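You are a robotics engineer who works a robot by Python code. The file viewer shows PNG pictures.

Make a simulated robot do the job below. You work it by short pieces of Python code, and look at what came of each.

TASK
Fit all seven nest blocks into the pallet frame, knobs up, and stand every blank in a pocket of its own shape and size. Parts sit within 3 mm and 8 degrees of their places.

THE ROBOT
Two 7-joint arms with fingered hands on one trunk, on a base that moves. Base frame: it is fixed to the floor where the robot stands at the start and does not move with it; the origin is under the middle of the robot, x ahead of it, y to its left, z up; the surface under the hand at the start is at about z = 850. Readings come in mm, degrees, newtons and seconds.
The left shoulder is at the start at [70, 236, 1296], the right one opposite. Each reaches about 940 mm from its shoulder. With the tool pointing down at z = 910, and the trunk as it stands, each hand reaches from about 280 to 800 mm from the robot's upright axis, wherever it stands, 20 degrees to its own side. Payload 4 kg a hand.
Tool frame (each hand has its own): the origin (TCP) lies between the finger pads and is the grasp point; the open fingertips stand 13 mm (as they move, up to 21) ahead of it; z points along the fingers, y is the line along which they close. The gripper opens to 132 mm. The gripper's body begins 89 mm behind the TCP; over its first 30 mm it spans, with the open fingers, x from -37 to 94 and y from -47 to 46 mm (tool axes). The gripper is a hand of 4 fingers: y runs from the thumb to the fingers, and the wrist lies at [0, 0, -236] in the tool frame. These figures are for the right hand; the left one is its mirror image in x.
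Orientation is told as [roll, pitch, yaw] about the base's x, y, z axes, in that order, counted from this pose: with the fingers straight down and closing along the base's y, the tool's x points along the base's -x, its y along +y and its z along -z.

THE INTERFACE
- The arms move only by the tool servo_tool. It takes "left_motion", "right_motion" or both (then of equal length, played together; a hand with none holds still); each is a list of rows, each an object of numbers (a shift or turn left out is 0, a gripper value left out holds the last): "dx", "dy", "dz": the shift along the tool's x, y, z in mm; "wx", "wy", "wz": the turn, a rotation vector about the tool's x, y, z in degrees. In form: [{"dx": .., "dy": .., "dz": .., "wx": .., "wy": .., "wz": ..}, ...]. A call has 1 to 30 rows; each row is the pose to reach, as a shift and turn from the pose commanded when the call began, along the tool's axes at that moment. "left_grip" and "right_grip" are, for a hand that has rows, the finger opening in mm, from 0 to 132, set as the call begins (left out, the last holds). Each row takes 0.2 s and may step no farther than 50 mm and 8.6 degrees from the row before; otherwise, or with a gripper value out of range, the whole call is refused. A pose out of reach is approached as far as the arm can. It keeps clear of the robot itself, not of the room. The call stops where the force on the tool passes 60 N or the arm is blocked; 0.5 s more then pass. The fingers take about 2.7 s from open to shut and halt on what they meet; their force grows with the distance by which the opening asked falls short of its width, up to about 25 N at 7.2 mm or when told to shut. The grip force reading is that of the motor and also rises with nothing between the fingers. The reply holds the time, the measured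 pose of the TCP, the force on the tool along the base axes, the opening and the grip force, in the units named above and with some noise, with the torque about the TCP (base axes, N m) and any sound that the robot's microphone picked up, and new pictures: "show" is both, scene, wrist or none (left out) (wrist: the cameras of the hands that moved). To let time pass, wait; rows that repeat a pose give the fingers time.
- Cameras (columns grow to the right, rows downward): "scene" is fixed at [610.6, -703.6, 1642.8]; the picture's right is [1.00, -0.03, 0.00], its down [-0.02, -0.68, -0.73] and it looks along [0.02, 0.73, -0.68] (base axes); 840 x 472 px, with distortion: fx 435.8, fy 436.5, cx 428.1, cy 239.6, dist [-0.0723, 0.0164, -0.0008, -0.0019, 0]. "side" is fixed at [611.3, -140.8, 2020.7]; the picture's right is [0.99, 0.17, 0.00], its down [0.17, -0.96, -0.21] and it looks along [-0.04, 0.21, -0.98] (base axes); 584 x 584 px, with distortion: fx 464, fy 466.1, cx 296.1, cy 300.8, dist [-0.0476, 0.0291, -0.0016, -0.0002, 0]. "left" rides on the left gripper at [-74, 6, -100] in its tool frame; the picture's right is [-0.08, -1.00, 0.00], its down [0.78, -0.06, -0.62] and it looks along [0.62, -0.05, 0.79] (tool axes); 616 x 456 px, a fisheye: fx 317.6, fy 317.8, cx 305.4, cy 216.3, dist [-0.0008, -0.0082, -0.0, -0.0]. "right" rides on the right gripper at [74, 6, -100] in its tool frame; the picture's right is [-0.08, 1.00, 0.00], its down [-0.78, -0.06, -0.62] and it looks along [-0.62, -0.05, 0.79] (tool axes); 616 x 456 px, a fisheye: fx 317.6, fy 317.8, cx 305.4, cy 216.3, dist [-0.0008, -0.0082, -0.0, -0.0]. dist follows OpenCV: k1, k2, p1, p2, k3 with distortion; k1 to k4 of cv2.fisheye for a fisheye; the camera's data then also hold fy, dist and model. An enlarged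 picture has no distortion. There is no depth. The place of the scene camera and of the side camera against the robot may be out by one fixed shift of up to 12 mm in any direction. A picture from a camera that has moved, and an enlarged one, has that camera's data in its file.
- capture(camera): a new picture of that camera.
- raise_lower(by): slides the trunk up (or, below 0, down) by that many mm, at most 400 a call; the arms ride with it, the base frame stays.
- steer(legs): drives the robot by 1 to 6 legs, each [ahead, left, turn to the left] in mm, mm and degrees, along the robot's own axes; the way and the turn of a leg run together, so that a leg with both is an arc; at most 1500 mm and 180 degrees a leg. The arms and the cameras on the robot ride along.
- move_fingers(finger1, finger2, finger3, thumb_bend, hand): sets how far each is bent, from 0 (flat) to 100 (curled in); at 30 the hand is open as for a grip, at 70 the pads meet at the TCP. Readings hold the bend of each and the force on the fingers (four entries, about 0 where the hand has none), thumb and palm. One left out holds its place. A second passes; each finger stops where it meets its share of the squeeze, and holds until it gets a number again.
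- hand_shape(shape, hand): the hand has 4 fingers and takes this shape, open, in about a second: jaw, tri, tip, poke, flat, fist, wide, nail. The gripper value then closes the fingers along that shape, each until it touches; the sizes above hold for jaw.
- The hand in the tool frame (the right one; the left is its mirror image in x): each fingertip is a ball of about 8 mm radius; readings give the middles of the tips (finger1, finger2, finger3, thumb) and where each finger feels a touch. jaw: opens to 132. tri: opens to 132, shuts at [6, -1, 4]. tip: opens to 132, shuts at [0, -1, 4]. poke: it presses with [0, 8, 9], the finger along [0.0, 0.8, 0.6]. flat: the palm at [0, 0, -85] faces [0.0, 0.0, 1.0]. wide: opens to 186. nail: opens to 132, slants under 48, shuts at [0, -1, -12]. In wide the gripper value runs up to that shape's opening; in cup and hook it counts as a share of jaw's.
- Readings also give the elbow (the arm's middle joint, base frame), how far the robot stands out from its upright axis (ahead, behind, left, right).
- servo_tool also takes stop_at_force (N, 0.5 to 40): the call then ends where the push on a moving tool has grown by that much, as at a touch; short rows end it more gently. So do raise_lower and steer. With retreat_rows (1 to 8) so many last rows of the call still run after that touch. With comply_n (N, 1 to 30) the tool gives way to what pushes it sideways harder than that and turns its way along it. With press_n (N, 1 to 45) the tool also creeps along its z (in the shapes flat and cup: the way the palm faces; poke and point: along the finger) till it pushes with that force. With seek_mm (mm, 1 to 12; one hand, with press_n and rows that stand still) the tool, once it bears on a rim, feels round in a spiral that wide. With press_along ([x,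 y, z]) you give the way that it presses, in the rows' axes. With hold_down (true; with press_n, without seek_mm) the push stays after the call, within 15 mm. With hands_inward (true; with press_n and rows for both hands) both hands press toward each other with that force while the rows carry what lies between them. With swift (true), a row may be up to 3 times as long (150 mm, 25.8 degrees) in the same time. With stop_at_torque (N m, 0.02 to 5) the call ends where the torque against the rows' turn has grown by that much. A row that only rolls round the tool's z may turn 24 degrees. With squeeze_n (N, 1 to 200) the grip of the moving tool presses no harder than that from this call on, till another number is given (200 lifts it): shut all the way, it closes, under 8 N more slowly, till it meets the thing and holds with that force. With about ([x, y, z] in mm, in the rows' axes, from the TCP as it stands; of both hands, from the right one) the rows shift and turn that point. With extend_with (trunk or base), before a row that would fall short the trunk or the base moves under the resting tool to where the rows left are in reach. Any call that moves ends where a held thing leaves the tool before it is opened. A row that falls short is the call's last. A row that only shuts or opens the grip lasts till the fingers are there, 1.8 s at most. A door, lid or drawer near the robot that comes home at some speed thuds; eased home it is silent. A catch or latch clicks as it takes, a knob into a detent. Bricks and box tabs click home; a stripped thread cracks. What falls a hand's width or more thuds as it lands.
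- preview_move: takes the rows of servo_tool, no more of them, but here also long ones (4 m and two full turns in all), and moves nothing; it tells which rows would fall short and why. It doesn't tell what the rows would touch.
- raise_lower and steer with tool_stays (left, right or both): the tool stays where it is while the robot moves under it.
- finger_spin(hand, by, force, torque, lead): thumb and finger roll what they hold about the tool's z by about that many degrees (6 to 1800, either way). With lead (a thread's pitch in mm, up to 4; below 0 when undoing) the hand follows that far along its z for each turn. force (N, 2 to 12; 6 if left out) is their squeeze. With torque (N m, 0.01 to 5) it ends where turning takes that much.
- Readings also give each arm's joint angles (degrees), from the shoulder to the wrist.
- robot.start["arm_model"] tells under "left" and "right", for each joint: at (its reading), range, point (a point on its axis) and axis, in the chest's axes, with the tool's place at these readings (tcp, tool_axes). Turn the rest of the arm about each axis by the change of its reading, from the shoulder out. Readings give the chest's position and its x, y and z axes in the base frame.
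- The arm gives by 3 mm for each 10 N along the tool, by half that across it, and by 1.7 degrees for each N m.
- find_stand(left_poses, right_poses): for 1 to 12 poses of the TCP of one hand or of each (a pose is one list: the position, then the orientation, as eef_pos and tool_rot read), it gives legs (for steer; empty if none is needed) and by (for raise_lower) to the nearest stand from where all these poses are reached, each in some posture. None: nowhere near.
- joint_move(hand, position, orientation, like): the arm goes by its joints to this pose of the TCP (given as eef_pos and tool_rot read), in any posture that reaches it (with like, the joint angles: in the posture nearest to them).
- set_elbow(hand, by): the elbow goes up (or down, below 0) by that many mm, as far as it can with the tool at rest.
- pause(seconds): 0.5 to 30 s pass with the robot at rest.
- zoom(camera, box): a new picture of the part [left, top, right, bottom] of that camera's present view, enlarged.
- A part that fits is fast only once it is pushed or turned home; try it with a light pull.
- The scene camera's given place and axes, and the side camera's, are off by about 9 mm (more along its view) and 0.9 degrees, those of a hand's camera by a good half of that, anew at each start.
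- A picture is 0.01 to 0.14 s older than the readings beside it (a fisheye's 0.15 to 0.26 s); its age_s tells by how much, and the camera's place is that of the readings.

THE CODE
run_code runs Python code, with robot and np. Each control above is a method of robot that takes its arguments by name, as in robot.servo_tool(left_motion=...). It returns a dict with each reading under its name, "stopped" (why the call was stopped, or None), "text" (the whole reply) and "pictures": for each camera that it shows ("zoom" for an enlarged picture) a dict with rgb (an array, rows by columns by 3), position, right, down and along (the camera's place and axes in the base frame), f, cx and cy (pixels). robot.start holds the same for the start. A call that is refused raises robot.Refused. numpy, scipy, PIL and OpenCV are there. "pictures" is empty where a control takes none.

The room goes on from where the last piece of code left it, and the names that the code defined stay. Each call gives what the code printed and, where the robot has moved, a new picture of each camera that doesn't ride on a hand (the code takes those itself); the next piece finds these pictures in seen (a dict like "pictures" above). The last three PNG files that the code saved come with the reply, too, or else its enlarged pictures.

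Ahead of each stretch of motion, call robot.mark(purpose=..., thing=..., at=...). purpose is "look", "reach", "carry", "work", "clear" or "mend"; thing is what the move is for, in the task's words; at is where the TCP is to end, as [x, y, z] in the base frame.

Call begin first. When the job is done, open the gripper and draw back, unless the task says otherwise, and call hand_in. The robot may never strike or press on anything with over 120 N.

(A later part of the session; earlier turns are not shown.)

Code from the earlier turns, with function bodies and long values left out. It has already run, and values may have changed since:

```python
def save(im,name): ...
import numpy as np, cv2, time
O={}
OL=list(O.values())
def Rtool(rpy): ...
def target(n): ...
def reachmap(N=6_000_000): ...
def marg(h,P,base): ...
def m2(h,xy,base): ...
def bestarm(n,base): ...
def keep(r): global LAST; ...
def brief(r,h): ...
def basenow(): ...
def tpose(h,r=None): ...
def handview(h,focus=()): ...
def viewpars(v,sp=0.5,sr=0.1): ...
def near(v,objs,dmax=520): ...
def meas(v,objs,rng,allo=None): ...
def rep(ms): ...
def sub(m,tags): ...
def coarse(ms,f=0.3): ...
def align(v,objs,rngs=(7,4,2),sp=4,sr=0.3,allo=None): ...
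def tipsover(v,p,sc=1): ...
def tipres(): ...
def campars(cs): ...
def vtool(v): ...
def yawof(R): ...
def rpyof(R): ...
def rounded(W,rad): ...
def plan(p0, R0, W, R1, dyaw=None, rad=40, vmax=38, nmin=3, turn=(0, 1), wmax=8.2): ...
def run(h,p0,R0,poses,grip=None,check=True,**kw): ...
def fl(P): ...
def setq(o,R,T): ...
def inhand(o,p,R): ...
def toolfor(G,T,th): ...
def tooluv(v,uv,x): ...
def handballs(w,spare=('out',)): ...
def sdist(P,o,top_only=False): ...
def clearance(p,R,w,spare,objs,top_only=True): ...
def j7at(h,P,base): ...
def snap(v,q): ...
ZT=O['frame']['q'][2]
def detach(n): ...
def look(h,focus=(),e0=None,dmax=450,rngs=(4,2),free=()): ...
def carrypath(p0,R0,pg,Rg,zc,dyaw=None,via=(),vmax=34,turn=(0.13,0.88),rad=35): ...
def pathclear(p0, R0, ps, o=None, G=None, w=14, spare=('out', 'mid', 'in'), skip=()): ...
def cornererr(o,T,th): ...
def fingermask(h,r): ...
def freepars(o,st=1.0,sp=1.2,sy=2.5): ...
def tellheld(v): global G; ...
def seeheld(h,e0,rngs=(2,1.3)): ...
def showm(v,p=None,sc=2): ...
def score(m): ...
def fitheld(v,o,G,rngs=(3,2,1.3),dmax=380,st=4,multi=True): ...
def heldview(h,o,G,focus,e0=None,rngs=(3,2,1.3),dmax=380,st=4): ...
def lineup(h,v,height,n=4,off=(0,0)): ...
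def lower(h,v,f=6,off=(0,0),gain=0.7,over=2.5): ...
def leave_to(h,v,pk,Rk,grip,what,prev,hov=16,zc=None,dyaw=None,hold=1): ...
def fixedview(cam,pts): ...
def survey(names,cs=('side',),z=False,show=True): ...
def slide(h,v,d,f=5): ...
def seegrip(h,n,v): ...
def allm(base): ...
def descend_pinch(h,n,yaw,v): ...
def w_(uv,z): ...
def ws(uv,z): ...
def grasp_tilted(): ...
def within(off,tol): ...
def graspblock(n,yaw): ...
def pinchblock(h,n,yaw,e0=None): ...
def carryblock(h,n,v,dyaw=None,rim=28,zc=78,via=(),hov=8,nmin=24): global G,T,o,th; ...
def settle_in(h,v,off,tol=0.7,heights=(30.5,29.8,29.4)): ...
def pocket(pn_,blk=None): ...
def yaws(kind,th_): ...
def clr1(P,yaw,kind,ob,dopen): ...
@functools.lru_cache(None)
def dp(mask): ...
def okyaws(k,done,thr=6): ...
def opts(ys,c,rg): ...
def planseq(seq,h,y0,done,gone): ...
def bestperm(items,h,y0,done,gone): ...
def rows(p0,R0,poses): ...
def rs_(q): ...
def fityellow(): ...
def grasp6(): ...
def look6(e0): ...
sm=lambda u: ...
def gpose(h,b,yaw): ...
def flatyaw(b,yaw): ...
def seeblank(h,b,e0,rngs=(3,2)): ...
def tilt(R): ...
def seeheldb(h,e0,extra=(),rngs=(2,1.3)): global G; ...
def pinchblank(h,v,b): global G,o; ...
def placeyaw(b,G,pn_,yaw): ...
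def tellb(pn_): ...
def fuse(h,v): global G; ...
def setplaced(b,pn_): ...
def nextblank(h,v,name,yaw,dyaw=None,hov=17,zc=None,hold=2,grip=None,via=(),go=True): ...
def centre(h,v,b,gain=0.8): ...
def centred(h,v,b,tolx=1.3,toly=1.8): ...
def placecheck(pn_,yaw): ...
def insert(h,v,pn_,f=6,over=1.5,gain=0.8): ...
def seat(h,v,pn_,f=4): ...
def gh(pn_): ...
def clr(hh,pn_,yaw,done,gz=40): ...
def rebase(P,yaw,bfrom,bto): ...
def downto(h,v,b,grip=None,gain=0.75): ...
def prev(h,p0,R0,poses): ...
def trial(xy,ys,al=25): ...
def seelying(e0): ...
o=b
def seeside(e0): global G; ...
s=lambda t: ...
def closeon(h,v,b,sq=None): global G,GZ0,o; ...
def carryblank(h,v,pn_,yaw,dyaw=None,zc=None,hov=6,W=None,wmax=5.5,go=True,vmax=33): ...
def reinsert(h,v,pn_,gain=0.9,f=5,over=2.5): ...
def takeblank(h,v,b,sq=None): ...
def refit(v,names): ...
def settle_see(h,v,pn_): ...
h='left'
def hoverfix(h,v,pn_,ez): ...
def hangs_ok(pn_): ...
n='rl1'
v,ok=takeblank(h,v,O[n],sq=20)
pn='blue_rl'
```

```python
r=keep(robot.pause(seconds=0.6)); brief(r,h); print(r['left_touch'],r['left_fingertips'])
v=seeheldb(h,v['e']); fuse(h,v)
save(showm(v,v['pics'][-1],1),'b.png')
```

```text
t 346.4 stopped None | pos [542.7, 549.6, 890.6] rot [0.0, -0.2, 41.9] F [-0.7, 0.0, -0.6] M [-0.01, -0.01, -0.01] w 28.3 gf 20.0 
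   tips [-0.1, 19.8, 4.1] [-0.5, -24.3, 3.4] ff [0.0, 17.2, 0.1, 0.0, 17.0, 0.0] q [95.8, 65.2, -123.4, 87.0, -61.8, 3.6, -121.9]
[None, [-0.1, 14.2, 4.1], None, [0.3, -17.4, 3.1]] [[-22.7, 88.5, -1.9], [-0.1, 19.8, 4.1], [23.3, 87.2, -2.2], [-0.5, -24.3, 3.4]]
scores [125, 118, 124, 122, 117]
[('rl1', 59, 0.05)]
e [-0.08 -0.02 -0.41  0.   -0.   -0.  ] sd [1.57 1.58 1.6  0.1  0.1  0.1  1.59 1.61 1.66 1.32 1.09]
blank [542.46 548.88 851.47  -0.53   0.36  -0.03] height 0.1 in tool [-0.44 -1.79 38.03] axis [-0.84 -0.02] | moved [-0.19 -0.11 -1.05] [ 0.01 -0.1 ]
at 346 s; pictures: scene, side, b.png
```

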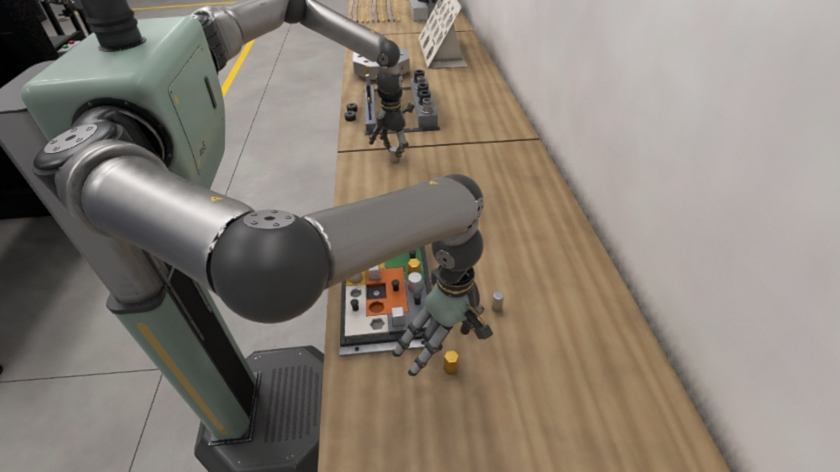

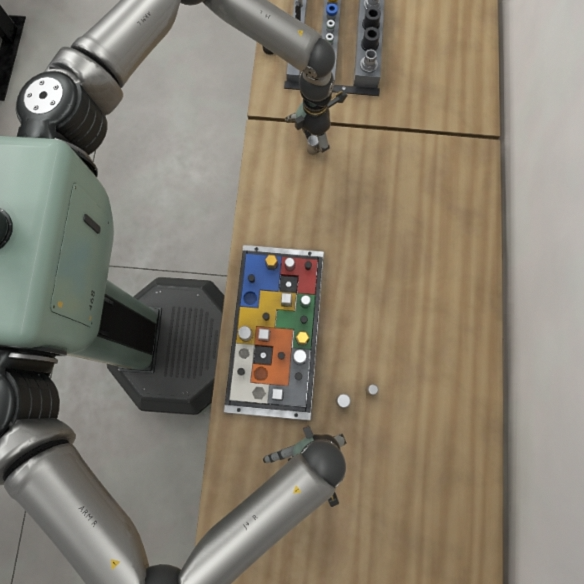

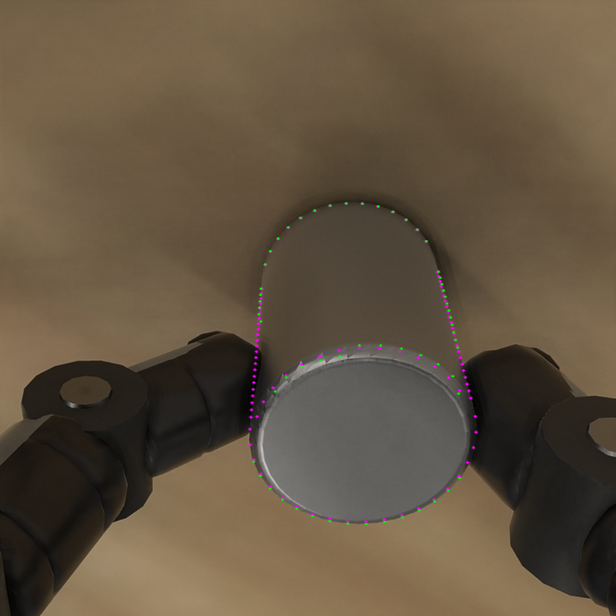

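```python
v=carryblank(h,v,pn,52,zc=ZT+120,W=[(0,ZT+72),(0.55,ZT+120)],vmax=31)
v=hoverfix(h,v,pn,1.0)
save(showm(v,v['pics'][-1],1),'a.png')
if hangs_ok(pn): v=insert(h,v,pn,over=2.5,gain=0.75,f=5)
save(showm(v,v['pics'][-1],1),'b.png')
```

```text
23 rows, yaw 52 {'held': (5.8, 'blue', 23), 'hand': (21.6, 'blue', 23)} {'held': (18.4, 'hex1', 14), 'hand': (44.9, 'hex1', 13)}
t 352.2 stopped None | pos [457.6, 100.3, 928.8] rot [0.4, 0.5, 52.2] F [-0.1, -0.2, -3.9] M [0.01, 0.0, 0.04] w 28.1 gf 19.5 
   tips [-0.1, 19.8, 4.1] [-0.5, -24.3, 3.4] ff [0.0, 17.0, 0.0, 0.0, 17.0, 0.0] q [93.7, 17.1, -112.9, 121.8, -69.3, -8.0, -31.1]
    ["left joints allow a turn about the tool's z of: [150.0, -200.0]"]
scores [153, 154, 152, 147, 140]
[('white', 25, 0.03), ('yellow', 54, 0.07), ('orange', 35, 0.41), ('blue', 109, 0.07), ('green', 44, 0.14), ('red', 8, 0.39), ('gray', 33, 0.29), ('frame', 10, 0.02), ('rl2', 33, 0.45), ('sq1', 55, 0.18), ('sq2', 20, 0.25), ('rl3', 41, 0.35), ('hex2', 58, 0.18), ('rs3', 42, 0.14), ('sq3', 53, 0.16), ('rl1', 60, 0.03)]
e [ 0.04 -0.14  1.3   0.   -0.01 -0.03] sd [0.2  0.14 0.11 0.04 0.06 0.02 0.31 0.54 0.75 1.34 0.81]
blank [458.57  99.79 890.14  -0.49   0.77  10.28] height 38.8 in tool [-0.69 -2.07 38.16] axis [-0.57  0.05] | moved [-0.74 -0.23 -0.78] [0.26 0.07]
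to pocket: dx dy [ 2.64 -1.09] above floor 22.0 lean [0.77 0.49] turn 0
blue refit [ 0.03 -0.12  0.06] [(109, 0.02)]
to pocket: dx dy [ 2.56 -0.97] above floor 22.0 lean [0.77 0.49] turn 0
to pocket: dx dy [ 2.56 -0.97] above floor 22.0 lean [0.77 0.49] turn 0
to pocket: dx dy [ 2.52 -1.04] above floor 21.8 lean [0.77 0.49] turn 0
t 354.3 stopped stopped in row 7 (left hand): the force on the tool changed by as much as was asked; the commanded pose now lies on the row's line, as far along as the tool got | pos [455.3, 101.0, 907.8] rot [0.5, 0.5, 52.2] F [0.0, 0.2, -2.7] M [0.01, 0.02, -0.02] w 28.2 gf 19.6 
   tips [-0.6, 18.3, 5.0] [-0.5, -24.3, 3.4] ff [0.0, 18.1, 0.0, 0.0, 18.0, 0.1] q [91.2, 16.8, -114.5, 120.3, -68.2, -10.6, -32.5]
    ["left joints allow a turn about the tool's z of: [140.0, -200.0]", "stopped in row 7 (left hand): the force on the tool changed by as much as was asked; the commanded pose now lies on the row's line, as far along as the tool got"]
scores [86, 89, 90, 88, 87]
[('yellow', 62, 0.07), ('orange', 34, 0.45), ('blue', 96, 0.02), ('green', 37, 0.21), ('gray', 28, 0.31), ('rl2', 37, 0.43), ('sq1', 54, 0.17), ('sq2', 10, 0.25), ('rl3', 23, 0.44), ('hex2', 30, 0.41), ('rs3', 15, 0.12), ('sq3', 49, 0.13), ('rl1', 34, 0.08)]
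e [ 1.58 -1.45  1.51  0.07  0.04  0.02] sd [0.2  0.14 0.11 0.05 0.07 0.03 0.64 1.53 1.15 1.98 1.41]
blank [456.53 100.22 867.58  -0.86  -1.2   10.3 ] height 16.2 in tool [ 0.07 -2.98 39.21] axis [0.34 1.85] | moved [ 0.25 -0.86  0.09] [0.92 1.8 ]
to pocket: dx dy [ 0.77 -0.16] above floor 0.3 lean [-1.2   0.86] turn 0
at 354 s; pictures: scene, side, a.png, b.png
```

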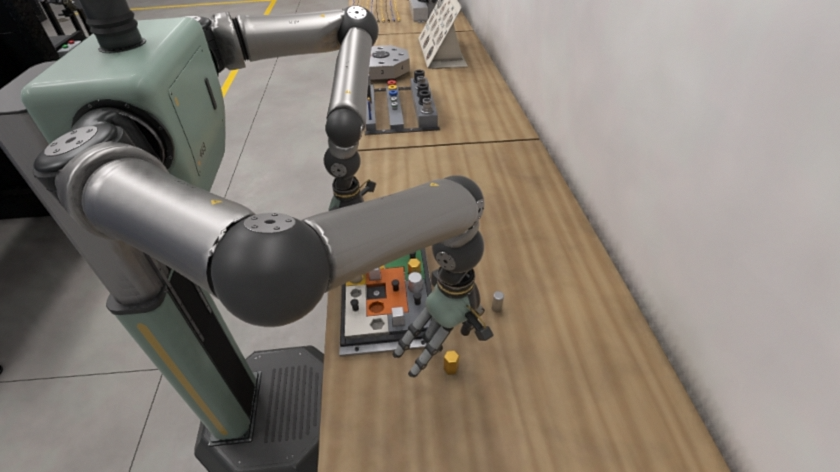

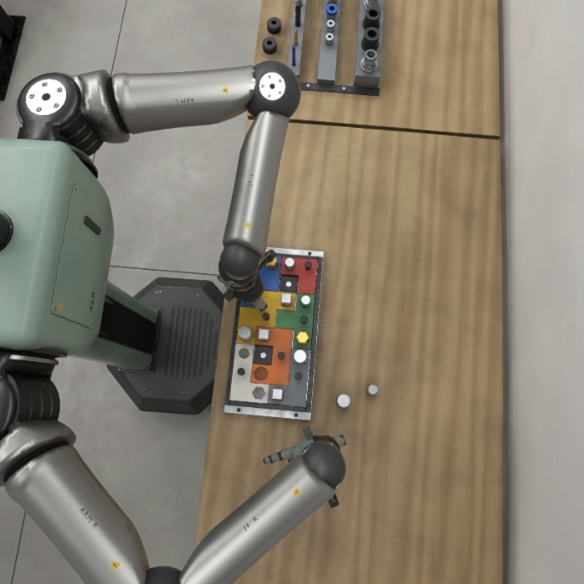

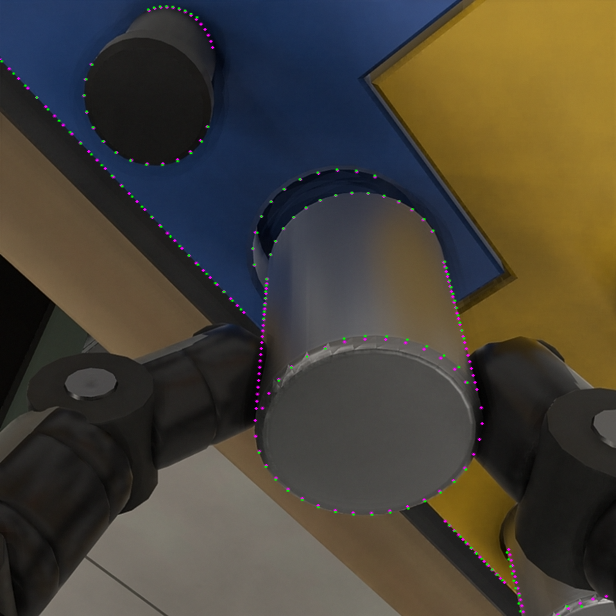

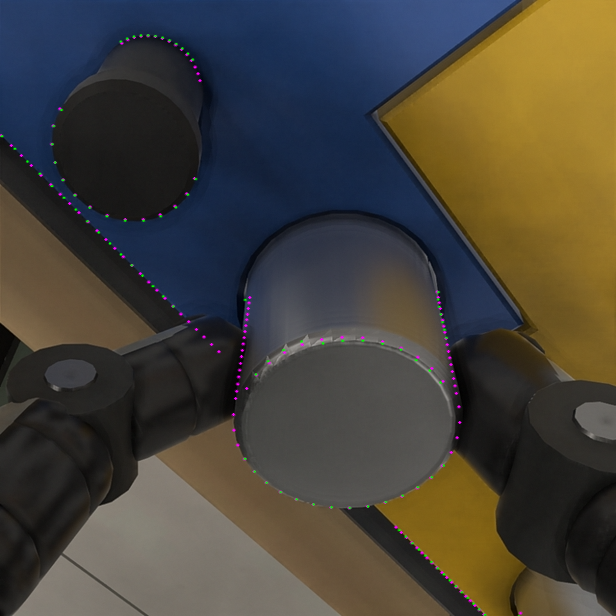

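```python
setplaced(o,pn)
p0,R0=vtool(v); pP=np.array([480,370,ZT+160]); Rp=Rtool([0,0,52])
ps=[(p0,R0)]*2+plan(p0,R0,[np.r_[p0[:2],ZT+120],pP],Rp,rad=35,vmax=42,turn=(0.2,1))
c=pathclear(p0,R0,ps[2:],w=48,spare=('out',)); c0=clearance(p0,R0,48,('in','mid','out'),OL); print(len(ps),c,c0)
assert c['hand'][0]>4 and c0[0]>4
robot.mark(purpose='clear',thing='large round blank',at=fl(pP))
run('left',p0,R0,ps,grip=48)
h='right'; n='hex3'
v=seeblank(h,O[n],None,rngs=(8,5,2))
save(showm(v,None,2),'a.png')
```

```text
13 {'held': (99, None), 'hand': (6.0, 'rl1', 1)} (6.0, 'rl1')
t 358.9 stopped None | pos [477.8, 368.2, 1012.8] rot [-0.1, -0.1, 51.6] F [0.8, 0.5, 0.1] M [0.01, -0.04, -0.01] w 47.4 gf 0.1 
   tips [0.0, 32.3, 5.1] [0.1, -33.5, 4.0] ff [0.0, 0.0, 0.0, 0.1, 0.1, 0.0] q [114.5, 63.6, -121.8, 127.2, -75.9, 2.5, -73.2]
    ["left joints allow a turn about the tool's z of: [100.0, -240.0]"]
[('white', 102, 0.22), ('orange', 76, 0.25), ('green', 12, 0.26), ('gray', 102, 0.21), ('frame', 47, 0.13), ('rl2', 56, 0.27), ('sq2', 54, 0.3), ('rl3', 58, 0.23), ('rs2', 81, 0.1), ('rl4', 9, 0.25), ('hex2', 40, 0.5), ('hex3', 60, 0.14), ('sq3', 61, 0.21)]
e [ 1.15  1.66  0.01  0.02  0.01 -0.08]
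hex3 [ 671.93 -222.58  851.35    0.      0.     33.34] in tool [  0.94  -3.51 114.1 ] yaw 123.0 flat yaw 123.3
at 359 s; pictures: scene, side, a.png
```

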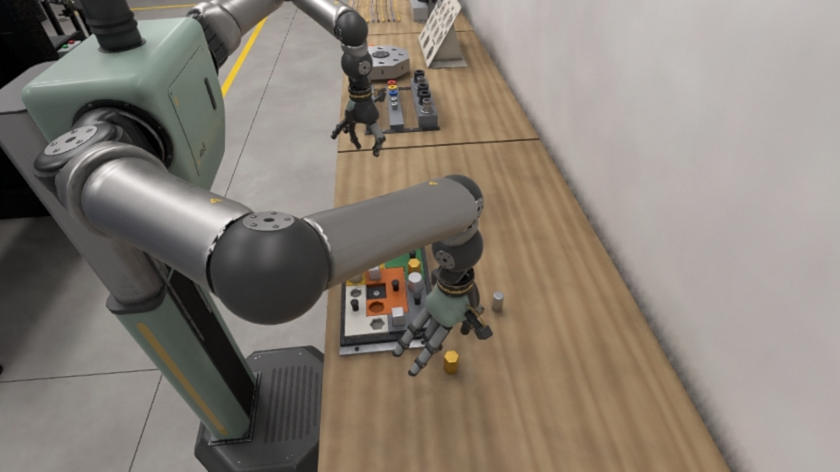

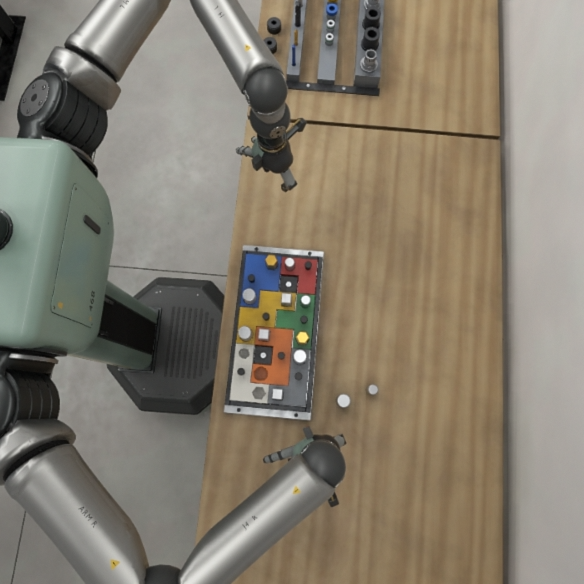

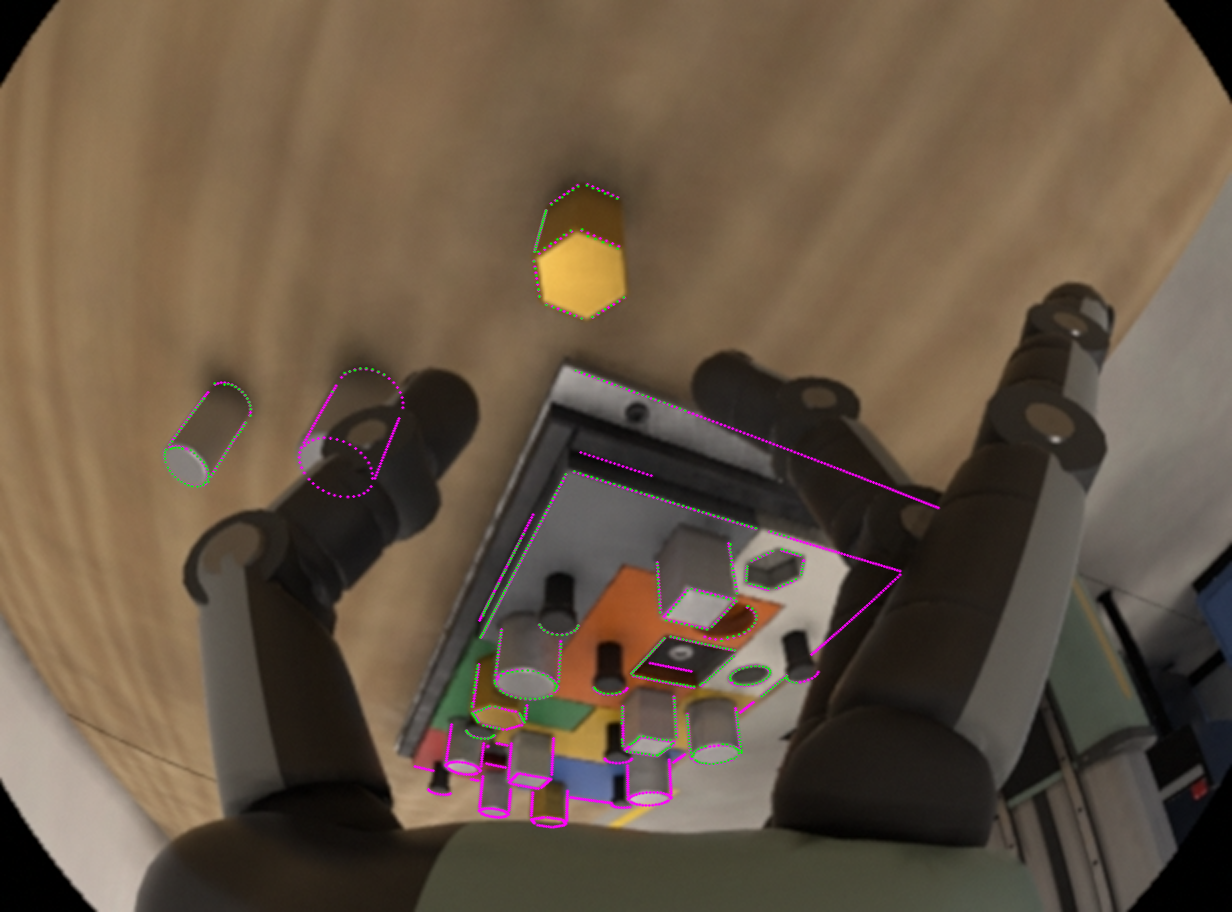

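```python
v,ok=takeblank(h,v,O[n],sq=20)
pn='white_hex'
if ok:
    for y in (124.6,184.6): placecheck(pn,y)
    ps=carryblank(h,v,pn,184.6,go=False,zc=ZT+120)
save(showm(v,v['pics'][-1],1),'b.png')
```

```text
{'held': (99, None), 'hand': (6.5, 'hex3', 4)}
t 360.5 stopped None | pos [673.2, -223.3, 890.5] rot [-0.2, 0.0, 123.7] F [-0.1, 0.7, -0.7] M [-0.01, 0.02, -0.02] w 45.3 gf 0.0 
   tips [0.2, 29.8, 4.8] [0.1, -32.2, 2.6] ff [0.0, 0.0, 0.0, 0.0, 0.1, 0.0] q [91.7, 43.8, -116.6, 91.1, -64.2, 0.5, -70.5]
    ["right joints allow a turn about the tool's z of: [250.0, -110.0]"]
[('white', 11, 0.18), ('orange', 23, 0.31), ('green', 19, 0.7), ('gray', 91, 0.1), ('frame', 34, 0.1), ('rl3', 8, 0.38), ('rs2', 68, 0.12), ('hex3', 84, 0.13), ('sq3', 55, 0.29)]
e [ 0.88  2.53  2.5   0.09  0.02 -0.04]
hex3 [ 671.53 -222.48  851.35    0.      0.     31.74] in tool [ 0.13 -0.53 42.41] yaw 123.5 flat yaw 121.7
t 363.2 stopped None | pos [673.3, -223.2, 890.5] rot [-0.2, 0.0, 123.7] F [0.6, -0.4, -0.8] M [-0.04, 0.0, 0.01] w 24.5 gf 19.9 
   tips [-0.3, 18.2, 4.2] [-0.3, -21.7, 2.8] ff [0.0, 17.2, 0.0, 0.0, 17.2, 0.0] q [91.7, 43.8, -116.6, 91.2, -64.2, 0.5, -70.4]
    ["right joints allow a turn about the tool's z of: [250.0, -110.0]"]
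[None, [0.2, 13.0, 4.0], None, [-0.4, -14.1, 3.1]] [[22.9, 81.7, 3.3], [-0.3, 18.2, 4.2], [-22.6, 83.1, 0.3], [-0.3, -21.7, 2.8]]
scores [159, 156, 160, 156, 164]
[('orange', 20, 0.12), ('gray', 91, 0.33), ('rl3', 14, 0.51), ('rs2', 76, 0.11), ('sq3', 36, 0.11), ('hex3', 63, 0.08)]
e [ 0.9   2.25  1.64  0.03 -0.   -0.01] sd [0.48 0.36 0.42 0.09 0.07 0.09 0.45 0.66 0.8  1.29 0.68 1.42]
blank [ 671.95 -222.87  852.85    1.01    0.11   32.  ] height 1.5 in tool [ 0.31 -0.73 39.96] axis [0.91 0.43] | moved [ 0.18 -0.19 -2.45] [0.97 0.49]
GZ0 41.5 ok True
at place [ 519.7 -126.   908.5] 126.1 [(-0.6, 'sq3'), (-4.0, 'sq3'), (-4.2, 'sq3')]
at place [ 520.5 -126.   908.5] 186.1 [(24.9, 'sq3'), (27.5, 'sq3'), (28.4, 'white')]
18 rows, yaw 186.1 {'held': (5.7, 'white', 18), 'hand': (26.6, 'sq3', 18)} {'held': (13.8, 'sq3', 12), 'hand': (44.4, 'sq3', 12)}
at 363 s; pictures: scene, side, b.png
```

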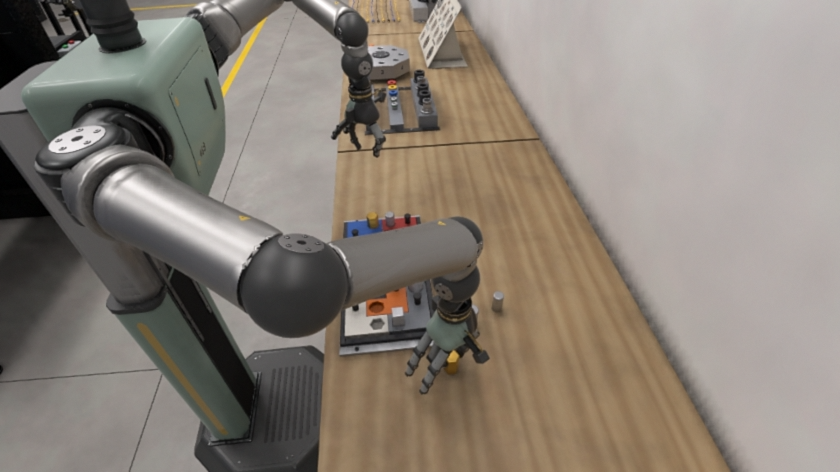

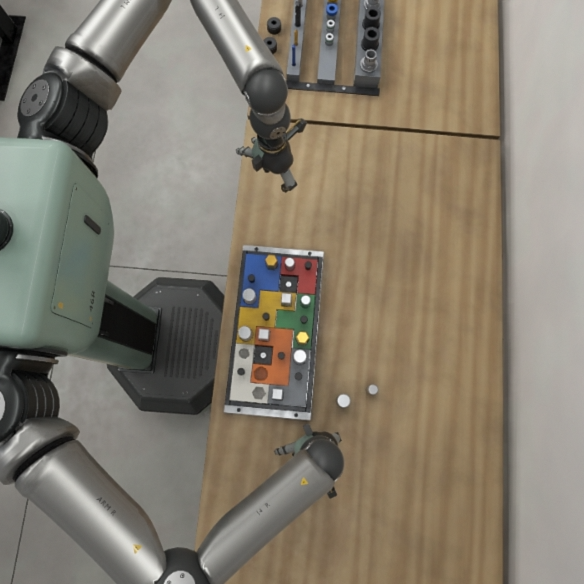

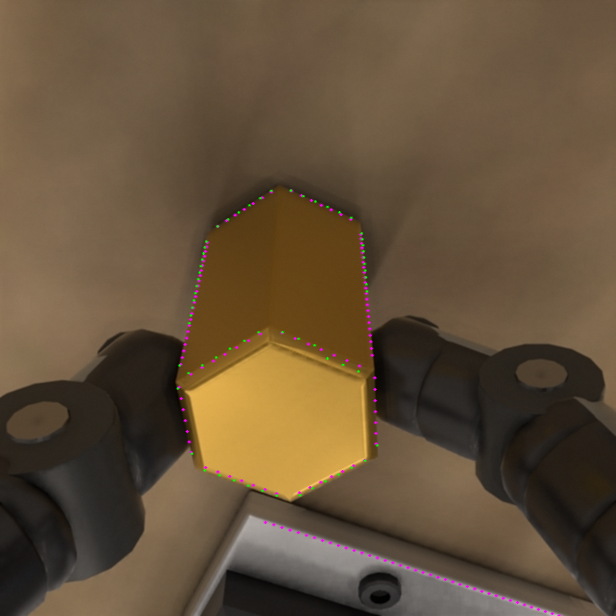

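```python
v=carryblank(h,v,pn,184.6,zc=ZT+122,vmax=31)
v=hoverfix(h,v,pn,1.0)
save(showm(v,v['pics'][-1],1),'a.png')
if hangs_ok(pn): v=insert(h,v,pn,over=2.5,gain=0.75,f=5)
save(showm(v,v['pics'][-1],1),'b.png')
```

```text
18 rows, yaw 186.1 {'held': (5.7, 'white', 18), 'hand': (26.6, 'sq3', 18)} {'held': (15.4, 'sq3', 12), 'hand': (45.8, 'sq3', 12)}
t 367.1 stopped None | pos [521.4, -125.0, 925.8] rot [0.2, -0.4, -174.0] F [0.3, 0.2, -2.9] M [-0.01, 0.02, 0.01] w 24.5 gf 19.6 
   tips [-0.3, 18.2, 4.2] [-0.2, -19.6, 3.1] ff [0.1, 17.3, 0.0, 0.1, 17.1, 0.0] q [97.1, 39.0, -118.6, 123.5, -66.9, -8.2, -98.8]
    ["right joints allow a turn about the tool's z of: [270.0, -80.0]"]
scores [164, 168, 163, 163, 173]
[('white', 69, 0.05), ('yellow', 18, 0.2), ('orange', 110, 0.32), ('gray', 51, 0.29), ('frame', 56, 0.57), ('rl1', 32, 0.33), ('rl2', 40, 0.16), ('sq2', 62, 0.3), ('rl3', 37, 0.33), ('hex2', 17, 0.48), ('sq3', 35, 0.28), ('hex3', 62, 0.06)]
e [ 1.    4.13  2.91  0.02 -0.07 -0.06] sd [0.22 0.22 0.2  0.07 0.07 0.05 0.62 0.28 0.81 0.48 1.39 1.35]
blank [ 521.78 -123.9   888.63    0.14    0.86   94.76] height 37.3 in tool [ 0.35 -0.84 39.99] axis [0.56 0.56] | moved [ 0.68 -0.05 -1.19] [-0.35  0.13]
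to pocket: dx dy [1.01 1.31] above floor 20.1 lean [ 0.86 -0.14] turn 0.2
scores [155, 160, 155, 154, 156]
[('white', 71, 0.09), ('yellow', 17, 0.24), ('orange', 108, 0.3), ('gray', 50, 0.33), ('frame', 55, 0.55), ('rl1', 28, 0.26), ('rl2', 40, 0.15), ('sq2', 62, 0.3), ('rl3', 35, 0.3), ('hex2', 13, 0.49), ('sq3', 35, 0.37), ('hex3', 59, 0.07)]
e [-0.02  4.59  0.95  0.01 -0.07 -0.09] sd [0.22 0.22 0.19 0.07 0.07 0.05 0.64 0.31 0.8  0.61 1.43 1.48]
blank [ 521.27 -123.56  886.86    0.09    0.08   95.  ] height 35.5 in tool [ 0.74 -0.73 40.03] axis [-0.16  0.39] | moved [ 1.02  0.17 -1.16] [-0.72 -0.16]
white refit [-0.11 -0.04  0.  ] [(71, 0.08)]
to pocket: dx dy [0.64 1.7 ] above floor 18.3 lean [ 0.08 -0.09] turn 0.4
to pocket: dx dy [0.64 1.7 ] above floor 18.3 lean [ 0.08 -0.09] turn 0.4
to pocket: dx dy [0.52 1.69] above floor 18.1 lean [ 0.08 -0.09] turn 0.4
t 369.6 stopped stopped in row 6 (right hand): the force on the tool changed by as much as was asked; the commanded pose now lies on the row's line, as far along as the tool got | pos [519.3, -127.5, 908.4] rot [0.2, 0.3, -174.4] F [-0.3, 1.1, -0.5] M [-0.03, -0.01, -0.01] w 24.5 gf 20.0 
   tips [-0.3, 18.2, 4.2] [-0.2, -19.6, 3.1] ff [0.0, 17.3, 0.0, 0.0, 17.8, 0.0] q [94.8, 38.9, -119.6, 122.3, -65.4, -11.0, -99.6]
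    ["right joints allow a turn about the tool's z of: [270.0, -80.0]", "stopped in row 6 (right hand): the force on the tool changed by as much as was asked; the commanded pose now lies on the row's line, as far along as the tool got"]
scores [116, 68, 118, 115, 119]
[('white', 72, 0.07), ('yellow', 12, 0.32), ('orange', 104, 0.26), ('gray', 47, 0.13), ('frame', 51, 0.27), ('rl1', 15, 0.36), ('rl2', 50, 0.18), ('sq2', 61, 0.36), ('rl3', 25, 0.4), ('sq3', 41, 0.4), ('hex3', 41, 0.06)]
e [-0.26  3.41  1.5   0.04 -0.09 -0.08] sd [0.2  0.18 0.18 0.06 0.07 0.04 1.15 0.54 0.85 0.98 2.19 1.62]
blank [ 519.91 -125.52  867.93    0.15    1.51   94.07] height 16.6 in tool [-0.15 -0.85 40.32] axis [1.87 0.65] | moved [-0.15 -0.05 -1.1 ] [2.03 0.26]
to pocket: dx dy [-0.59 -0.26] above floor -0.4 lean [ 1.51 -0.15] turn -0.5
at 370 s; pictures: scene, side, a.png, b.png
```

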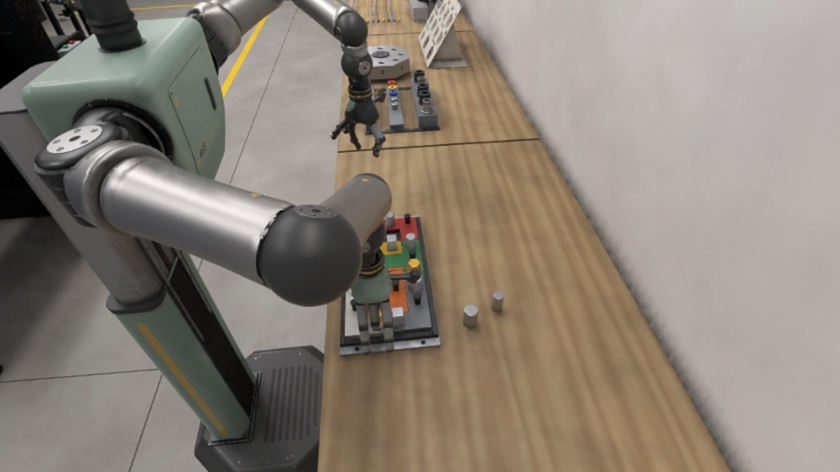

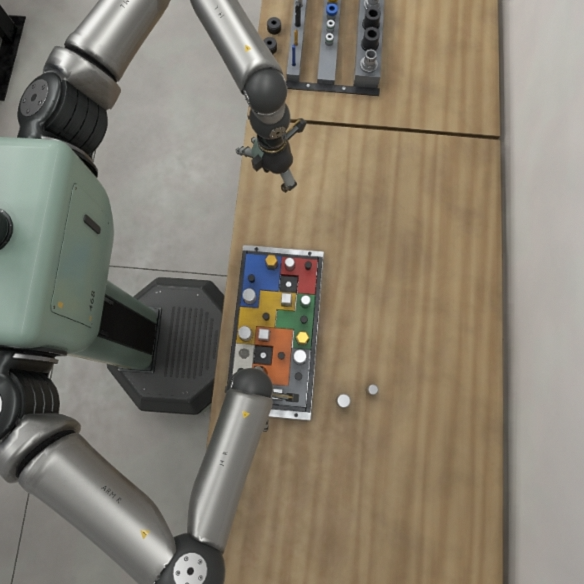

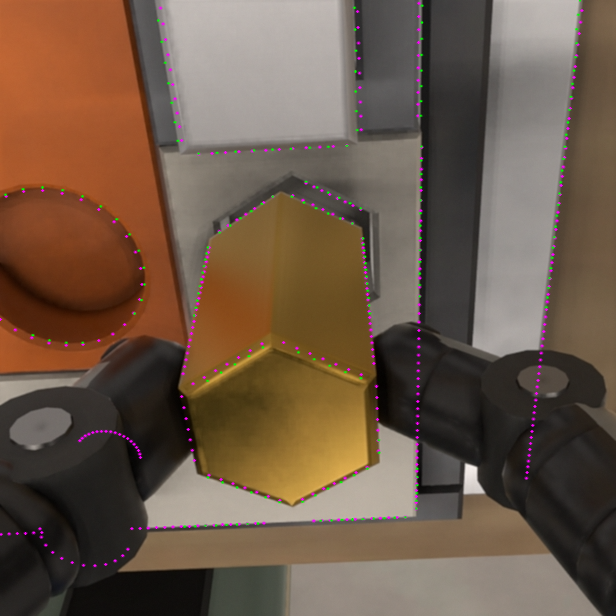

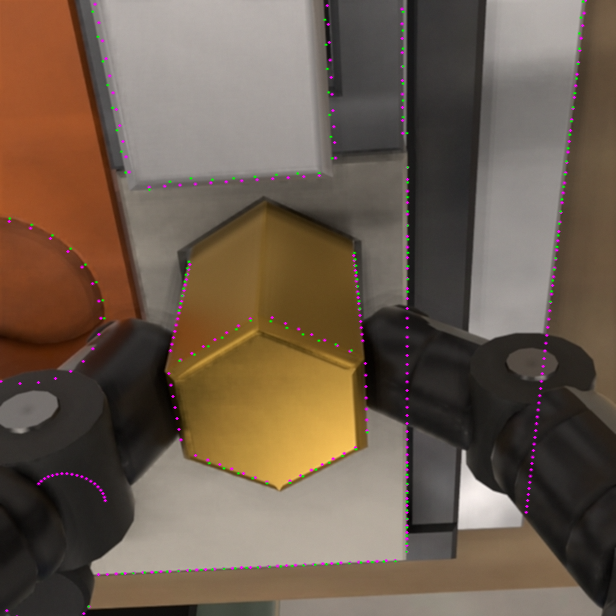

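```python
setplaced(o,pn)
n='rl4'; oth=[a for a in OL if a['name']!=n]
for y in (125,135,145,155):
    pk,Rk=gpose(h,O[n],y); print(y,clearance(pk,Rk,50,('out','mid','in'),oth),clearance(pk,Rk,30,('out','mid','in'),oth))
for y in (115,120,125,130,135,140): print(y,clr('right','orange_rl',y,[],gz=41),clr('right','orange_rl',y,[],gz=39))
GZ=41.5
v=nextblank(h,v,n,140,zc=ZT+108)
v,ok=takeblank(h,v,O[n],sq=20)
pn='orange_rl'
if ok:
    for y in (120,125,130,135): placecheck(pn,y)
save(showm(v,None,2),'a.png')
```

```text
125 (12.4, 'rs2') (19.8, 'rs2')
135 (15.2, 'rs2') (21.9, 'rs2')
145 (20.1, 'rs2') (25.5, 'rs2')
155 (26.3, 'rs2') (30.2, 'rs2')
115 (0.9, 'white') (-0.1, 'white')
120 (3.4, 'white') (2.5, 'white')
125 (6.0, 'white') (5.4, 'white')
130 (8.8, 'white') (8.3, 'white')
135 (9.8, 'hex3') (9.8, 'hex3')
140 (7.7, 'hex3') (7.7, 'hex3')
11 rows {'held': (99, None), 'hand': (9.7, 'rl4', 9)} (10.3, 'hex3')
t 373.3 stopped None | pos [722.3, -110.5, 903.7] rot [0.1, -0.5, 140.1] F [-0.1, 1.2, 0.1] M [0.0, 0.03, 0.0] w 49.5 gf 0.1 
   tips [0.1, 32.6, 6.2] [0.2, -34.0, 3.1] ff [0.0, 0.1, 0.0, 0.0, 0.0, 0.0] q [91.1, 24.9, -114.4, 75.1, -67.0, 7.4, -82.9]
    ["right joints allow a turn about the tool's z of: [260.0, -100.0]"]
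[('orange', 19, 0.4), ('green', 53, 0.19), ('red', 21, 0.23), ('gray', 71, 0.22), ('frame', 12, 0.06), ('sq2', 14, 0.25), ('rl3', 54, 0.24), ('rs2', 84, 0.11), ('rl4', 79, 0.14), ('hex2', 35, 0.1), ('rs3', 17, 0.47)]
e [ 1.04  1.52  0.62  0.03 -0.06 -0.01]
rl4 [ 722.81 -110.12  851.35    0.      0.      0.  ] in tool [ 1.3  -2.18 54.24] yaw 140.1 flat yaw 140.1
{'held': (99, None), 'hand': (6.3, 'rl4', 1)}
t 374.3 stopped None | pos [723.5, -111.0, 894.8] rot [-0.1, -0.1, 140.2] F [-0.1, 0.2, -0.5] M [-0.04, 0.01, 0.01] w 49.5 gf 0.0 
   tips [0.1, 32.6, 6.2] [0.2, -34.0, 3.1] ff [0.0, 0.1, 0.0, 0.0, 0.1, 0.1] q [90.1, 24.5, -114.7, 74.4, -65.9, 6.5, -83.0]
    ["right joints allow a turn about the tool's z of: [260.0, -100.0]"]
[('orange', 17, 0.18), ('green', 27, 0.37), ('red', 13, 0.43), ('gray', 67, 0.23), ('frame', 9, 0.06), ('rl3', 46, 0.22), ('rs2', 85, 0.1), ('rl4', 75, 0.15), ('hex2', 25, 0.19), ('rs3', 8, 0.64)]
e [ 1.88  2.6   1.56  0.06 -0.02 -0.02]
rl4 [ 722.82 -110.38  851.35    0.      0.      0.  ] in tool [ 0.89 -0.21 44.14] yaw 140.2 flat yaw 140.2
t 374.9 stopped None | pos [722.9, -112.0, 891.0] rot [0.1, 0.5, 140.2] F [0.1, -1.3, -0.1] M [0.03, -0.02, -0.01] w 49.5 gf 0.0 
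   tips [0.1, 32.6, 6.2] [0.2, -34.0, 3.1] ff [0.0, 0.0, 0.0, 0.1, 0.0, 0.0] q [89.9, 24.4, -114.9, 74.5, -65.7, 5.7, -82.7]
    ["right joints allow a turn about the tool's z of: [260.0, -100.0]"]
[('orange', 17, 0.21), ('green', 10, 0.82), ('gray', 61, 0.2), ('frame', 8, 0.19), ('rl3', 48, 0.36), ('rs2', 85, 0.16), ('rl4', 76, 0.16), ('hex2', 15, 0.14)]
e [ 1.1   2.78  0.19  0.08  0.1  -0.09]
rl4 [ 722.5  -110.24  851.35    0.      0.      0.  ] in tool [-0.8  -1.32 40.73] yaw 140.1 flat yaw 140.1
t 376.6 stopped None | pos [722.5, -111.8, 890.7] rot [0.0, 0.2, 140.0] F [-1.2, 0.4, 1.3] M [-0.02, 0.03, -0.02] w 25.7 gf 19.9 
   tips [-0.3, 20.0, 4.7] [-0.6, -22.8, 2.3] ff [0.1, 18.5, 0.1, 0.0, 18.7, 0.0] q [89.8, 24.3, -114.9, 74.4, -65.8, 6.0, -82.9]
    ["right joints allow a turn about the tool's z of: [260.0, -100.0]"]
[None, [-0.3, 14.5, 4.2], None, [-0.3, -16.9, 3.3]] [[22.4, 94.0, -4.4], [-0.3, 20.0, 4.7], [-23.2, 91.4, -2.7], [-0.6, -22.8, 2.3]]
scores [73, 73, 76, 69, 69]
[('orange', 14, 0.19), ('green', 9, 0.52), ('gray', 54, 0.24), ('rl3', 49, 0.16), ('rs2', 84, 0.09), ('hex2', 16, 0.23), ('rl4', 53, 0.15)]
e [ 2.14  4.   -0.27  0.04 -0.01 -0.03] sd [0.28 0.32 0.3  0.1  0.07 0.08 0.54 0.63 1.08 1.29 1.17]
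blank [ 722.66 -110.33  851.48    0.3     0.44    0.04] height 0.1 in tool [ 0.28 -1.08 40.15] axis [0.73 0.12] | moved [ 1.08  0.24 -0.58] [0.3 0. ]
GZ0 40.7 ok True
at place [515.1 -79.3 908. ] 120 [(5.6, 'white'), (3.2, 'white'), (2.3, 'white')]
at place [515.1 -79.4 908. ] 125 [(7.7, 'white'), (5.9, 'white'), (5.3, 'white')]
at place [515.2 -79.5 908. ] 130 [(10.0, 'white'), (8.8, 'white'), (8.4, 'white')]
at place [515.3 -79.6 908. ] 135 [(9.8, 'hex3'), (11.6, 'white'), (10.4, 'orange')]
at 377 s; pictures: scene, side, a.png
```

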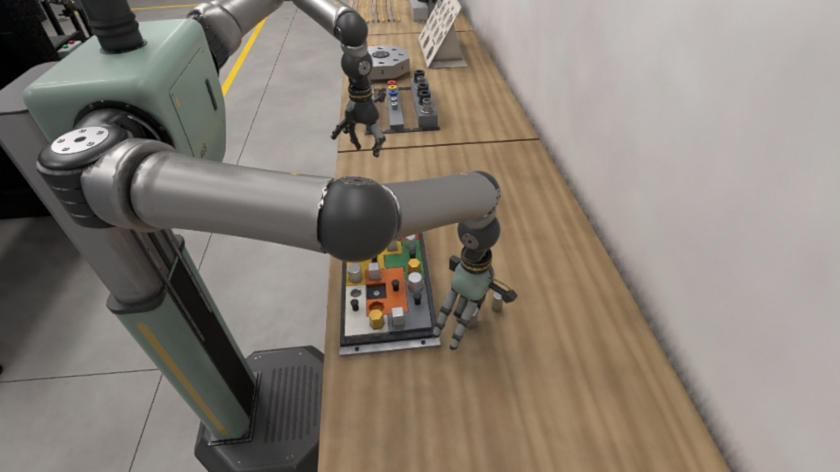

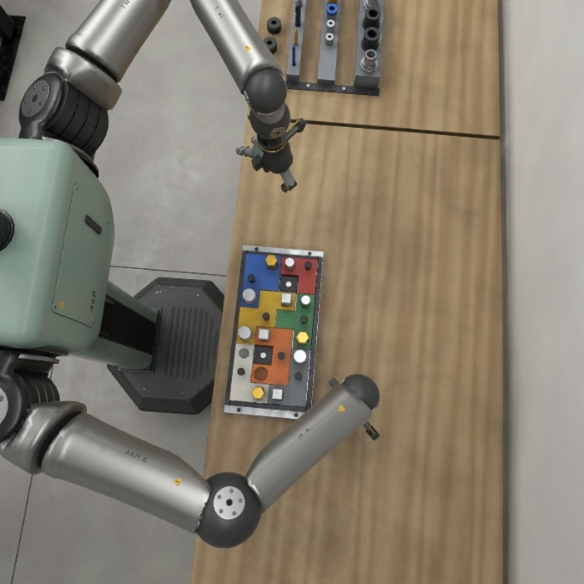

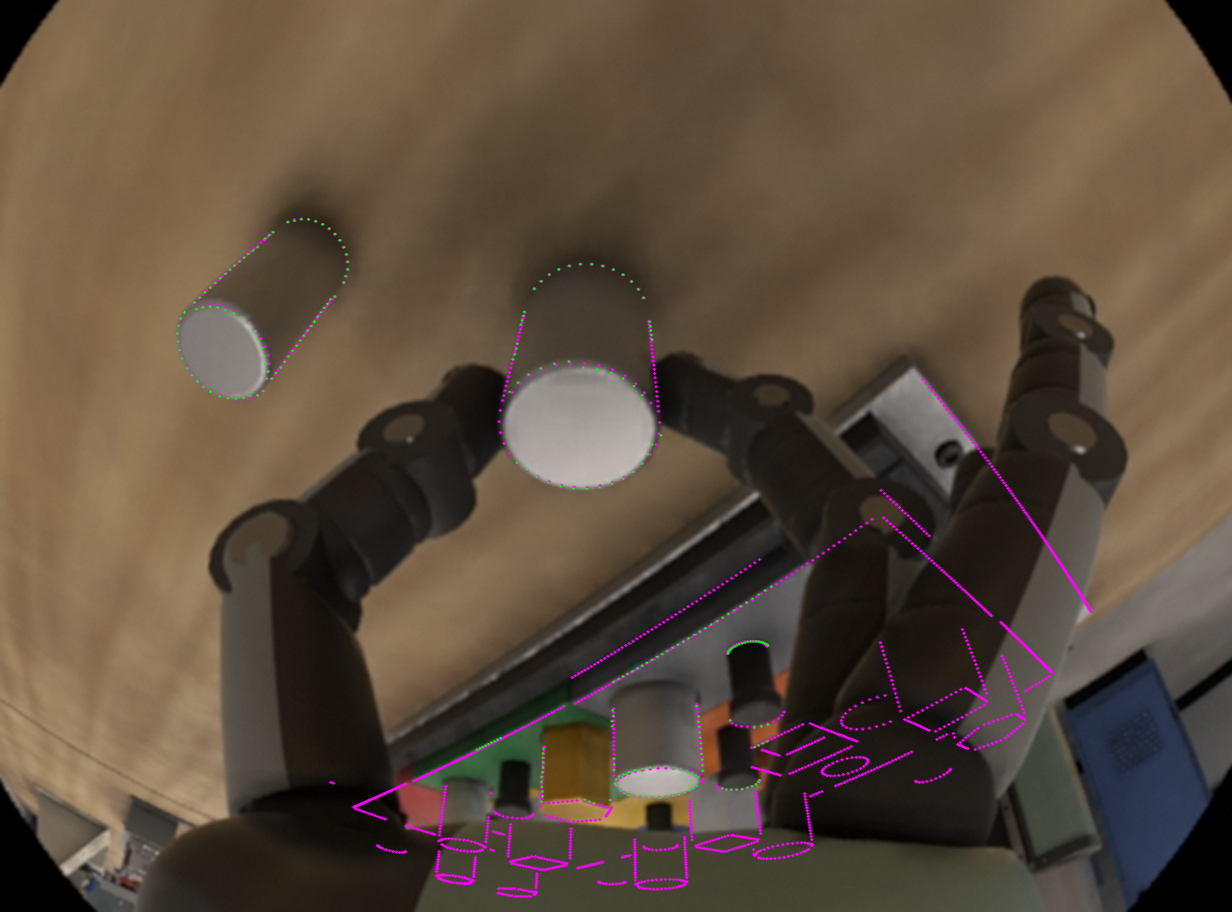

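```python
v=carryblank(h,v,pn,133,zc=ZT+122,vmax=31)
v=hoverfix(h,v,pn,1.0)
save(showm(v,None,2),'a.png')
if hangs_ok(pn): v=insert(h,v,pn,over=2.5,gain=0.75,f=5)
save(showm(v,v['pics'][-1],1),'b.png')
```

```text
14 rows, yaw 133 {'held': (5.8, 'orange', 14), 'hand': (11.9, 'hex3', 14)} {'held': (19.3, 'sq3', 7), 'hand': (35.8, 'rs2', 1)}
t 380.4 stopped None | pos [517.9, -81.6, 923.5] rot [-0.3, 0.0, 133.2] F [-0.1, 0.6, -3.1] M [-0.02, 0.03, -0.03] w 25.7 gf 20.0 
   tips [-0.3, 20.0, 4.7] [-0.6, -22.8, 2.3] ff [0.0, 18.7, 0.0, 0.0, 18.8, 0.0] q [95.6, 31.7, -117.2, 121.7, -66.3, -8.8, -40.3]
    ["right joints allow a turn about the tool's z of: [210.0, -140.0]"]
scores [123, 113, 93, 113, 109]
[('white', 79, 0.1), ('yellow', 17, 0.07), ('orange', 36, 0.27), ('blue', 21, 0.09), ('green', 29, 0.1), ('gray', 82, 0.03), ('frame', 44, 0.15), ('rl1', 61, 0.27), ('rl2', 57, 0.26), ('sq2', 39, 0.41), ('rl3', 59, 0.36), ('hex2', 51, 0.26), ('rs3', 46, 0.31), ('hex3', 50, 0.17), ('sq3', 27, 0.09), ('rl4', 60, 0.07)]
e [ 2.8   3.45  0.58 -0.33  0.28  0.01] sd [0.15 0.12 0.12 0.04 0.05 0.03 0.37 0.57 0.84 1.32 1.02]
blank [518.7  -79.7  884.84   0.55  -0.32  -6.81] height 33.5 in tool [ 0.8  -1.16 39.45] axis [0.18 0.7 ] | moved [ 0.77 -0.06 -1.17] [-0.55  0.58]
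to pocket: dx dy [ 2.31 -0.45] above floor 16.5 lean [-0.32 -0.55] turn 0
orange refit [ 0.07 -0.44  0.07] [(38, 0.1)]
to pocket: dx dy [2.18 0.04] above floor 16.5 lean [-0.32 -0.55] turn 0
to pocket: dx dy [2.18 0.04] above floor 16.5 lean [-0.32 -0.55] turn 0
to pocket: dx dy [2.12 0.12] above floor 16.2 lean [-0.32 -0.55] turn 0
t 382.3 stopped stopped in row 5 (right hand): the force on the tool changed by as much as was asked; the commanded pose now lies on the row's line, as far along as the tool got | pos [515.5, -81.0, 907.9] rot [-0.3, 0.0, 133.2] F [1.2, 0.9, -1.4] M [0.0, 0.02, 0.0] w 25.7 gf 20.3 
   tips [-0.3, 20.0, 4.7] [-0.6, -22.8, 2.3] ff [0.0, 18.6, 0.0, 0.0, 19.6, 0.1] q [93.6, 31.4, -118.0, 120.5, -65.3, -10.7, -41.3]
    ["right joints allow a turn about the tool's z of: [210.0, -140.0]", "stopped in row 5 (right hand): the force on the tool changed by as much as was asked; the commanded pose now lies on the row's line, as far along as the tool got"]
scores [94, 92, 88, 94, 103]
[('white', 94, 0.04), ('yellow', 14, 0.04), ('orange', 30, 0.09), ('blue', 11, 0.21), ('green', 19, 0.19), ('gray', 77, 0.05), ('frame', 44, 0.06), ('rl1', 42, 0.47), ('rl2', 56, 0.18), ('sq2', 50, 0.29), ('rl3', 60, 0.33), ('hex2', 50, 0.2), ('rs3', 37, 0.33), ('hex3', 50, 0.21), ('sq3', 33, 0.13), ('rl4', 37, 0.06)]
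e [ 2.04  2.86 -0.43 -0.01  0.03  0.09] sd [0.14 0.12 0.12 0.05 0.05 0.03 0.61 0.9  0.87 1.72 1.31]
blank [515.72 -79.31 869.18   2.7    0.48  -6.88] height 17.8 in tool [ 0.08 -1.36 38.73] axis [2.26 1.19] | moved [-0.07 -0.14 -1.96] [2.08 0.49]
to pocket: dx dy [-0.98  0.68] above floor 0.2 lean [ 0.48 -2.7 ] turn 0
at 382 s; pictures: scene, side, a.png, b.png
```

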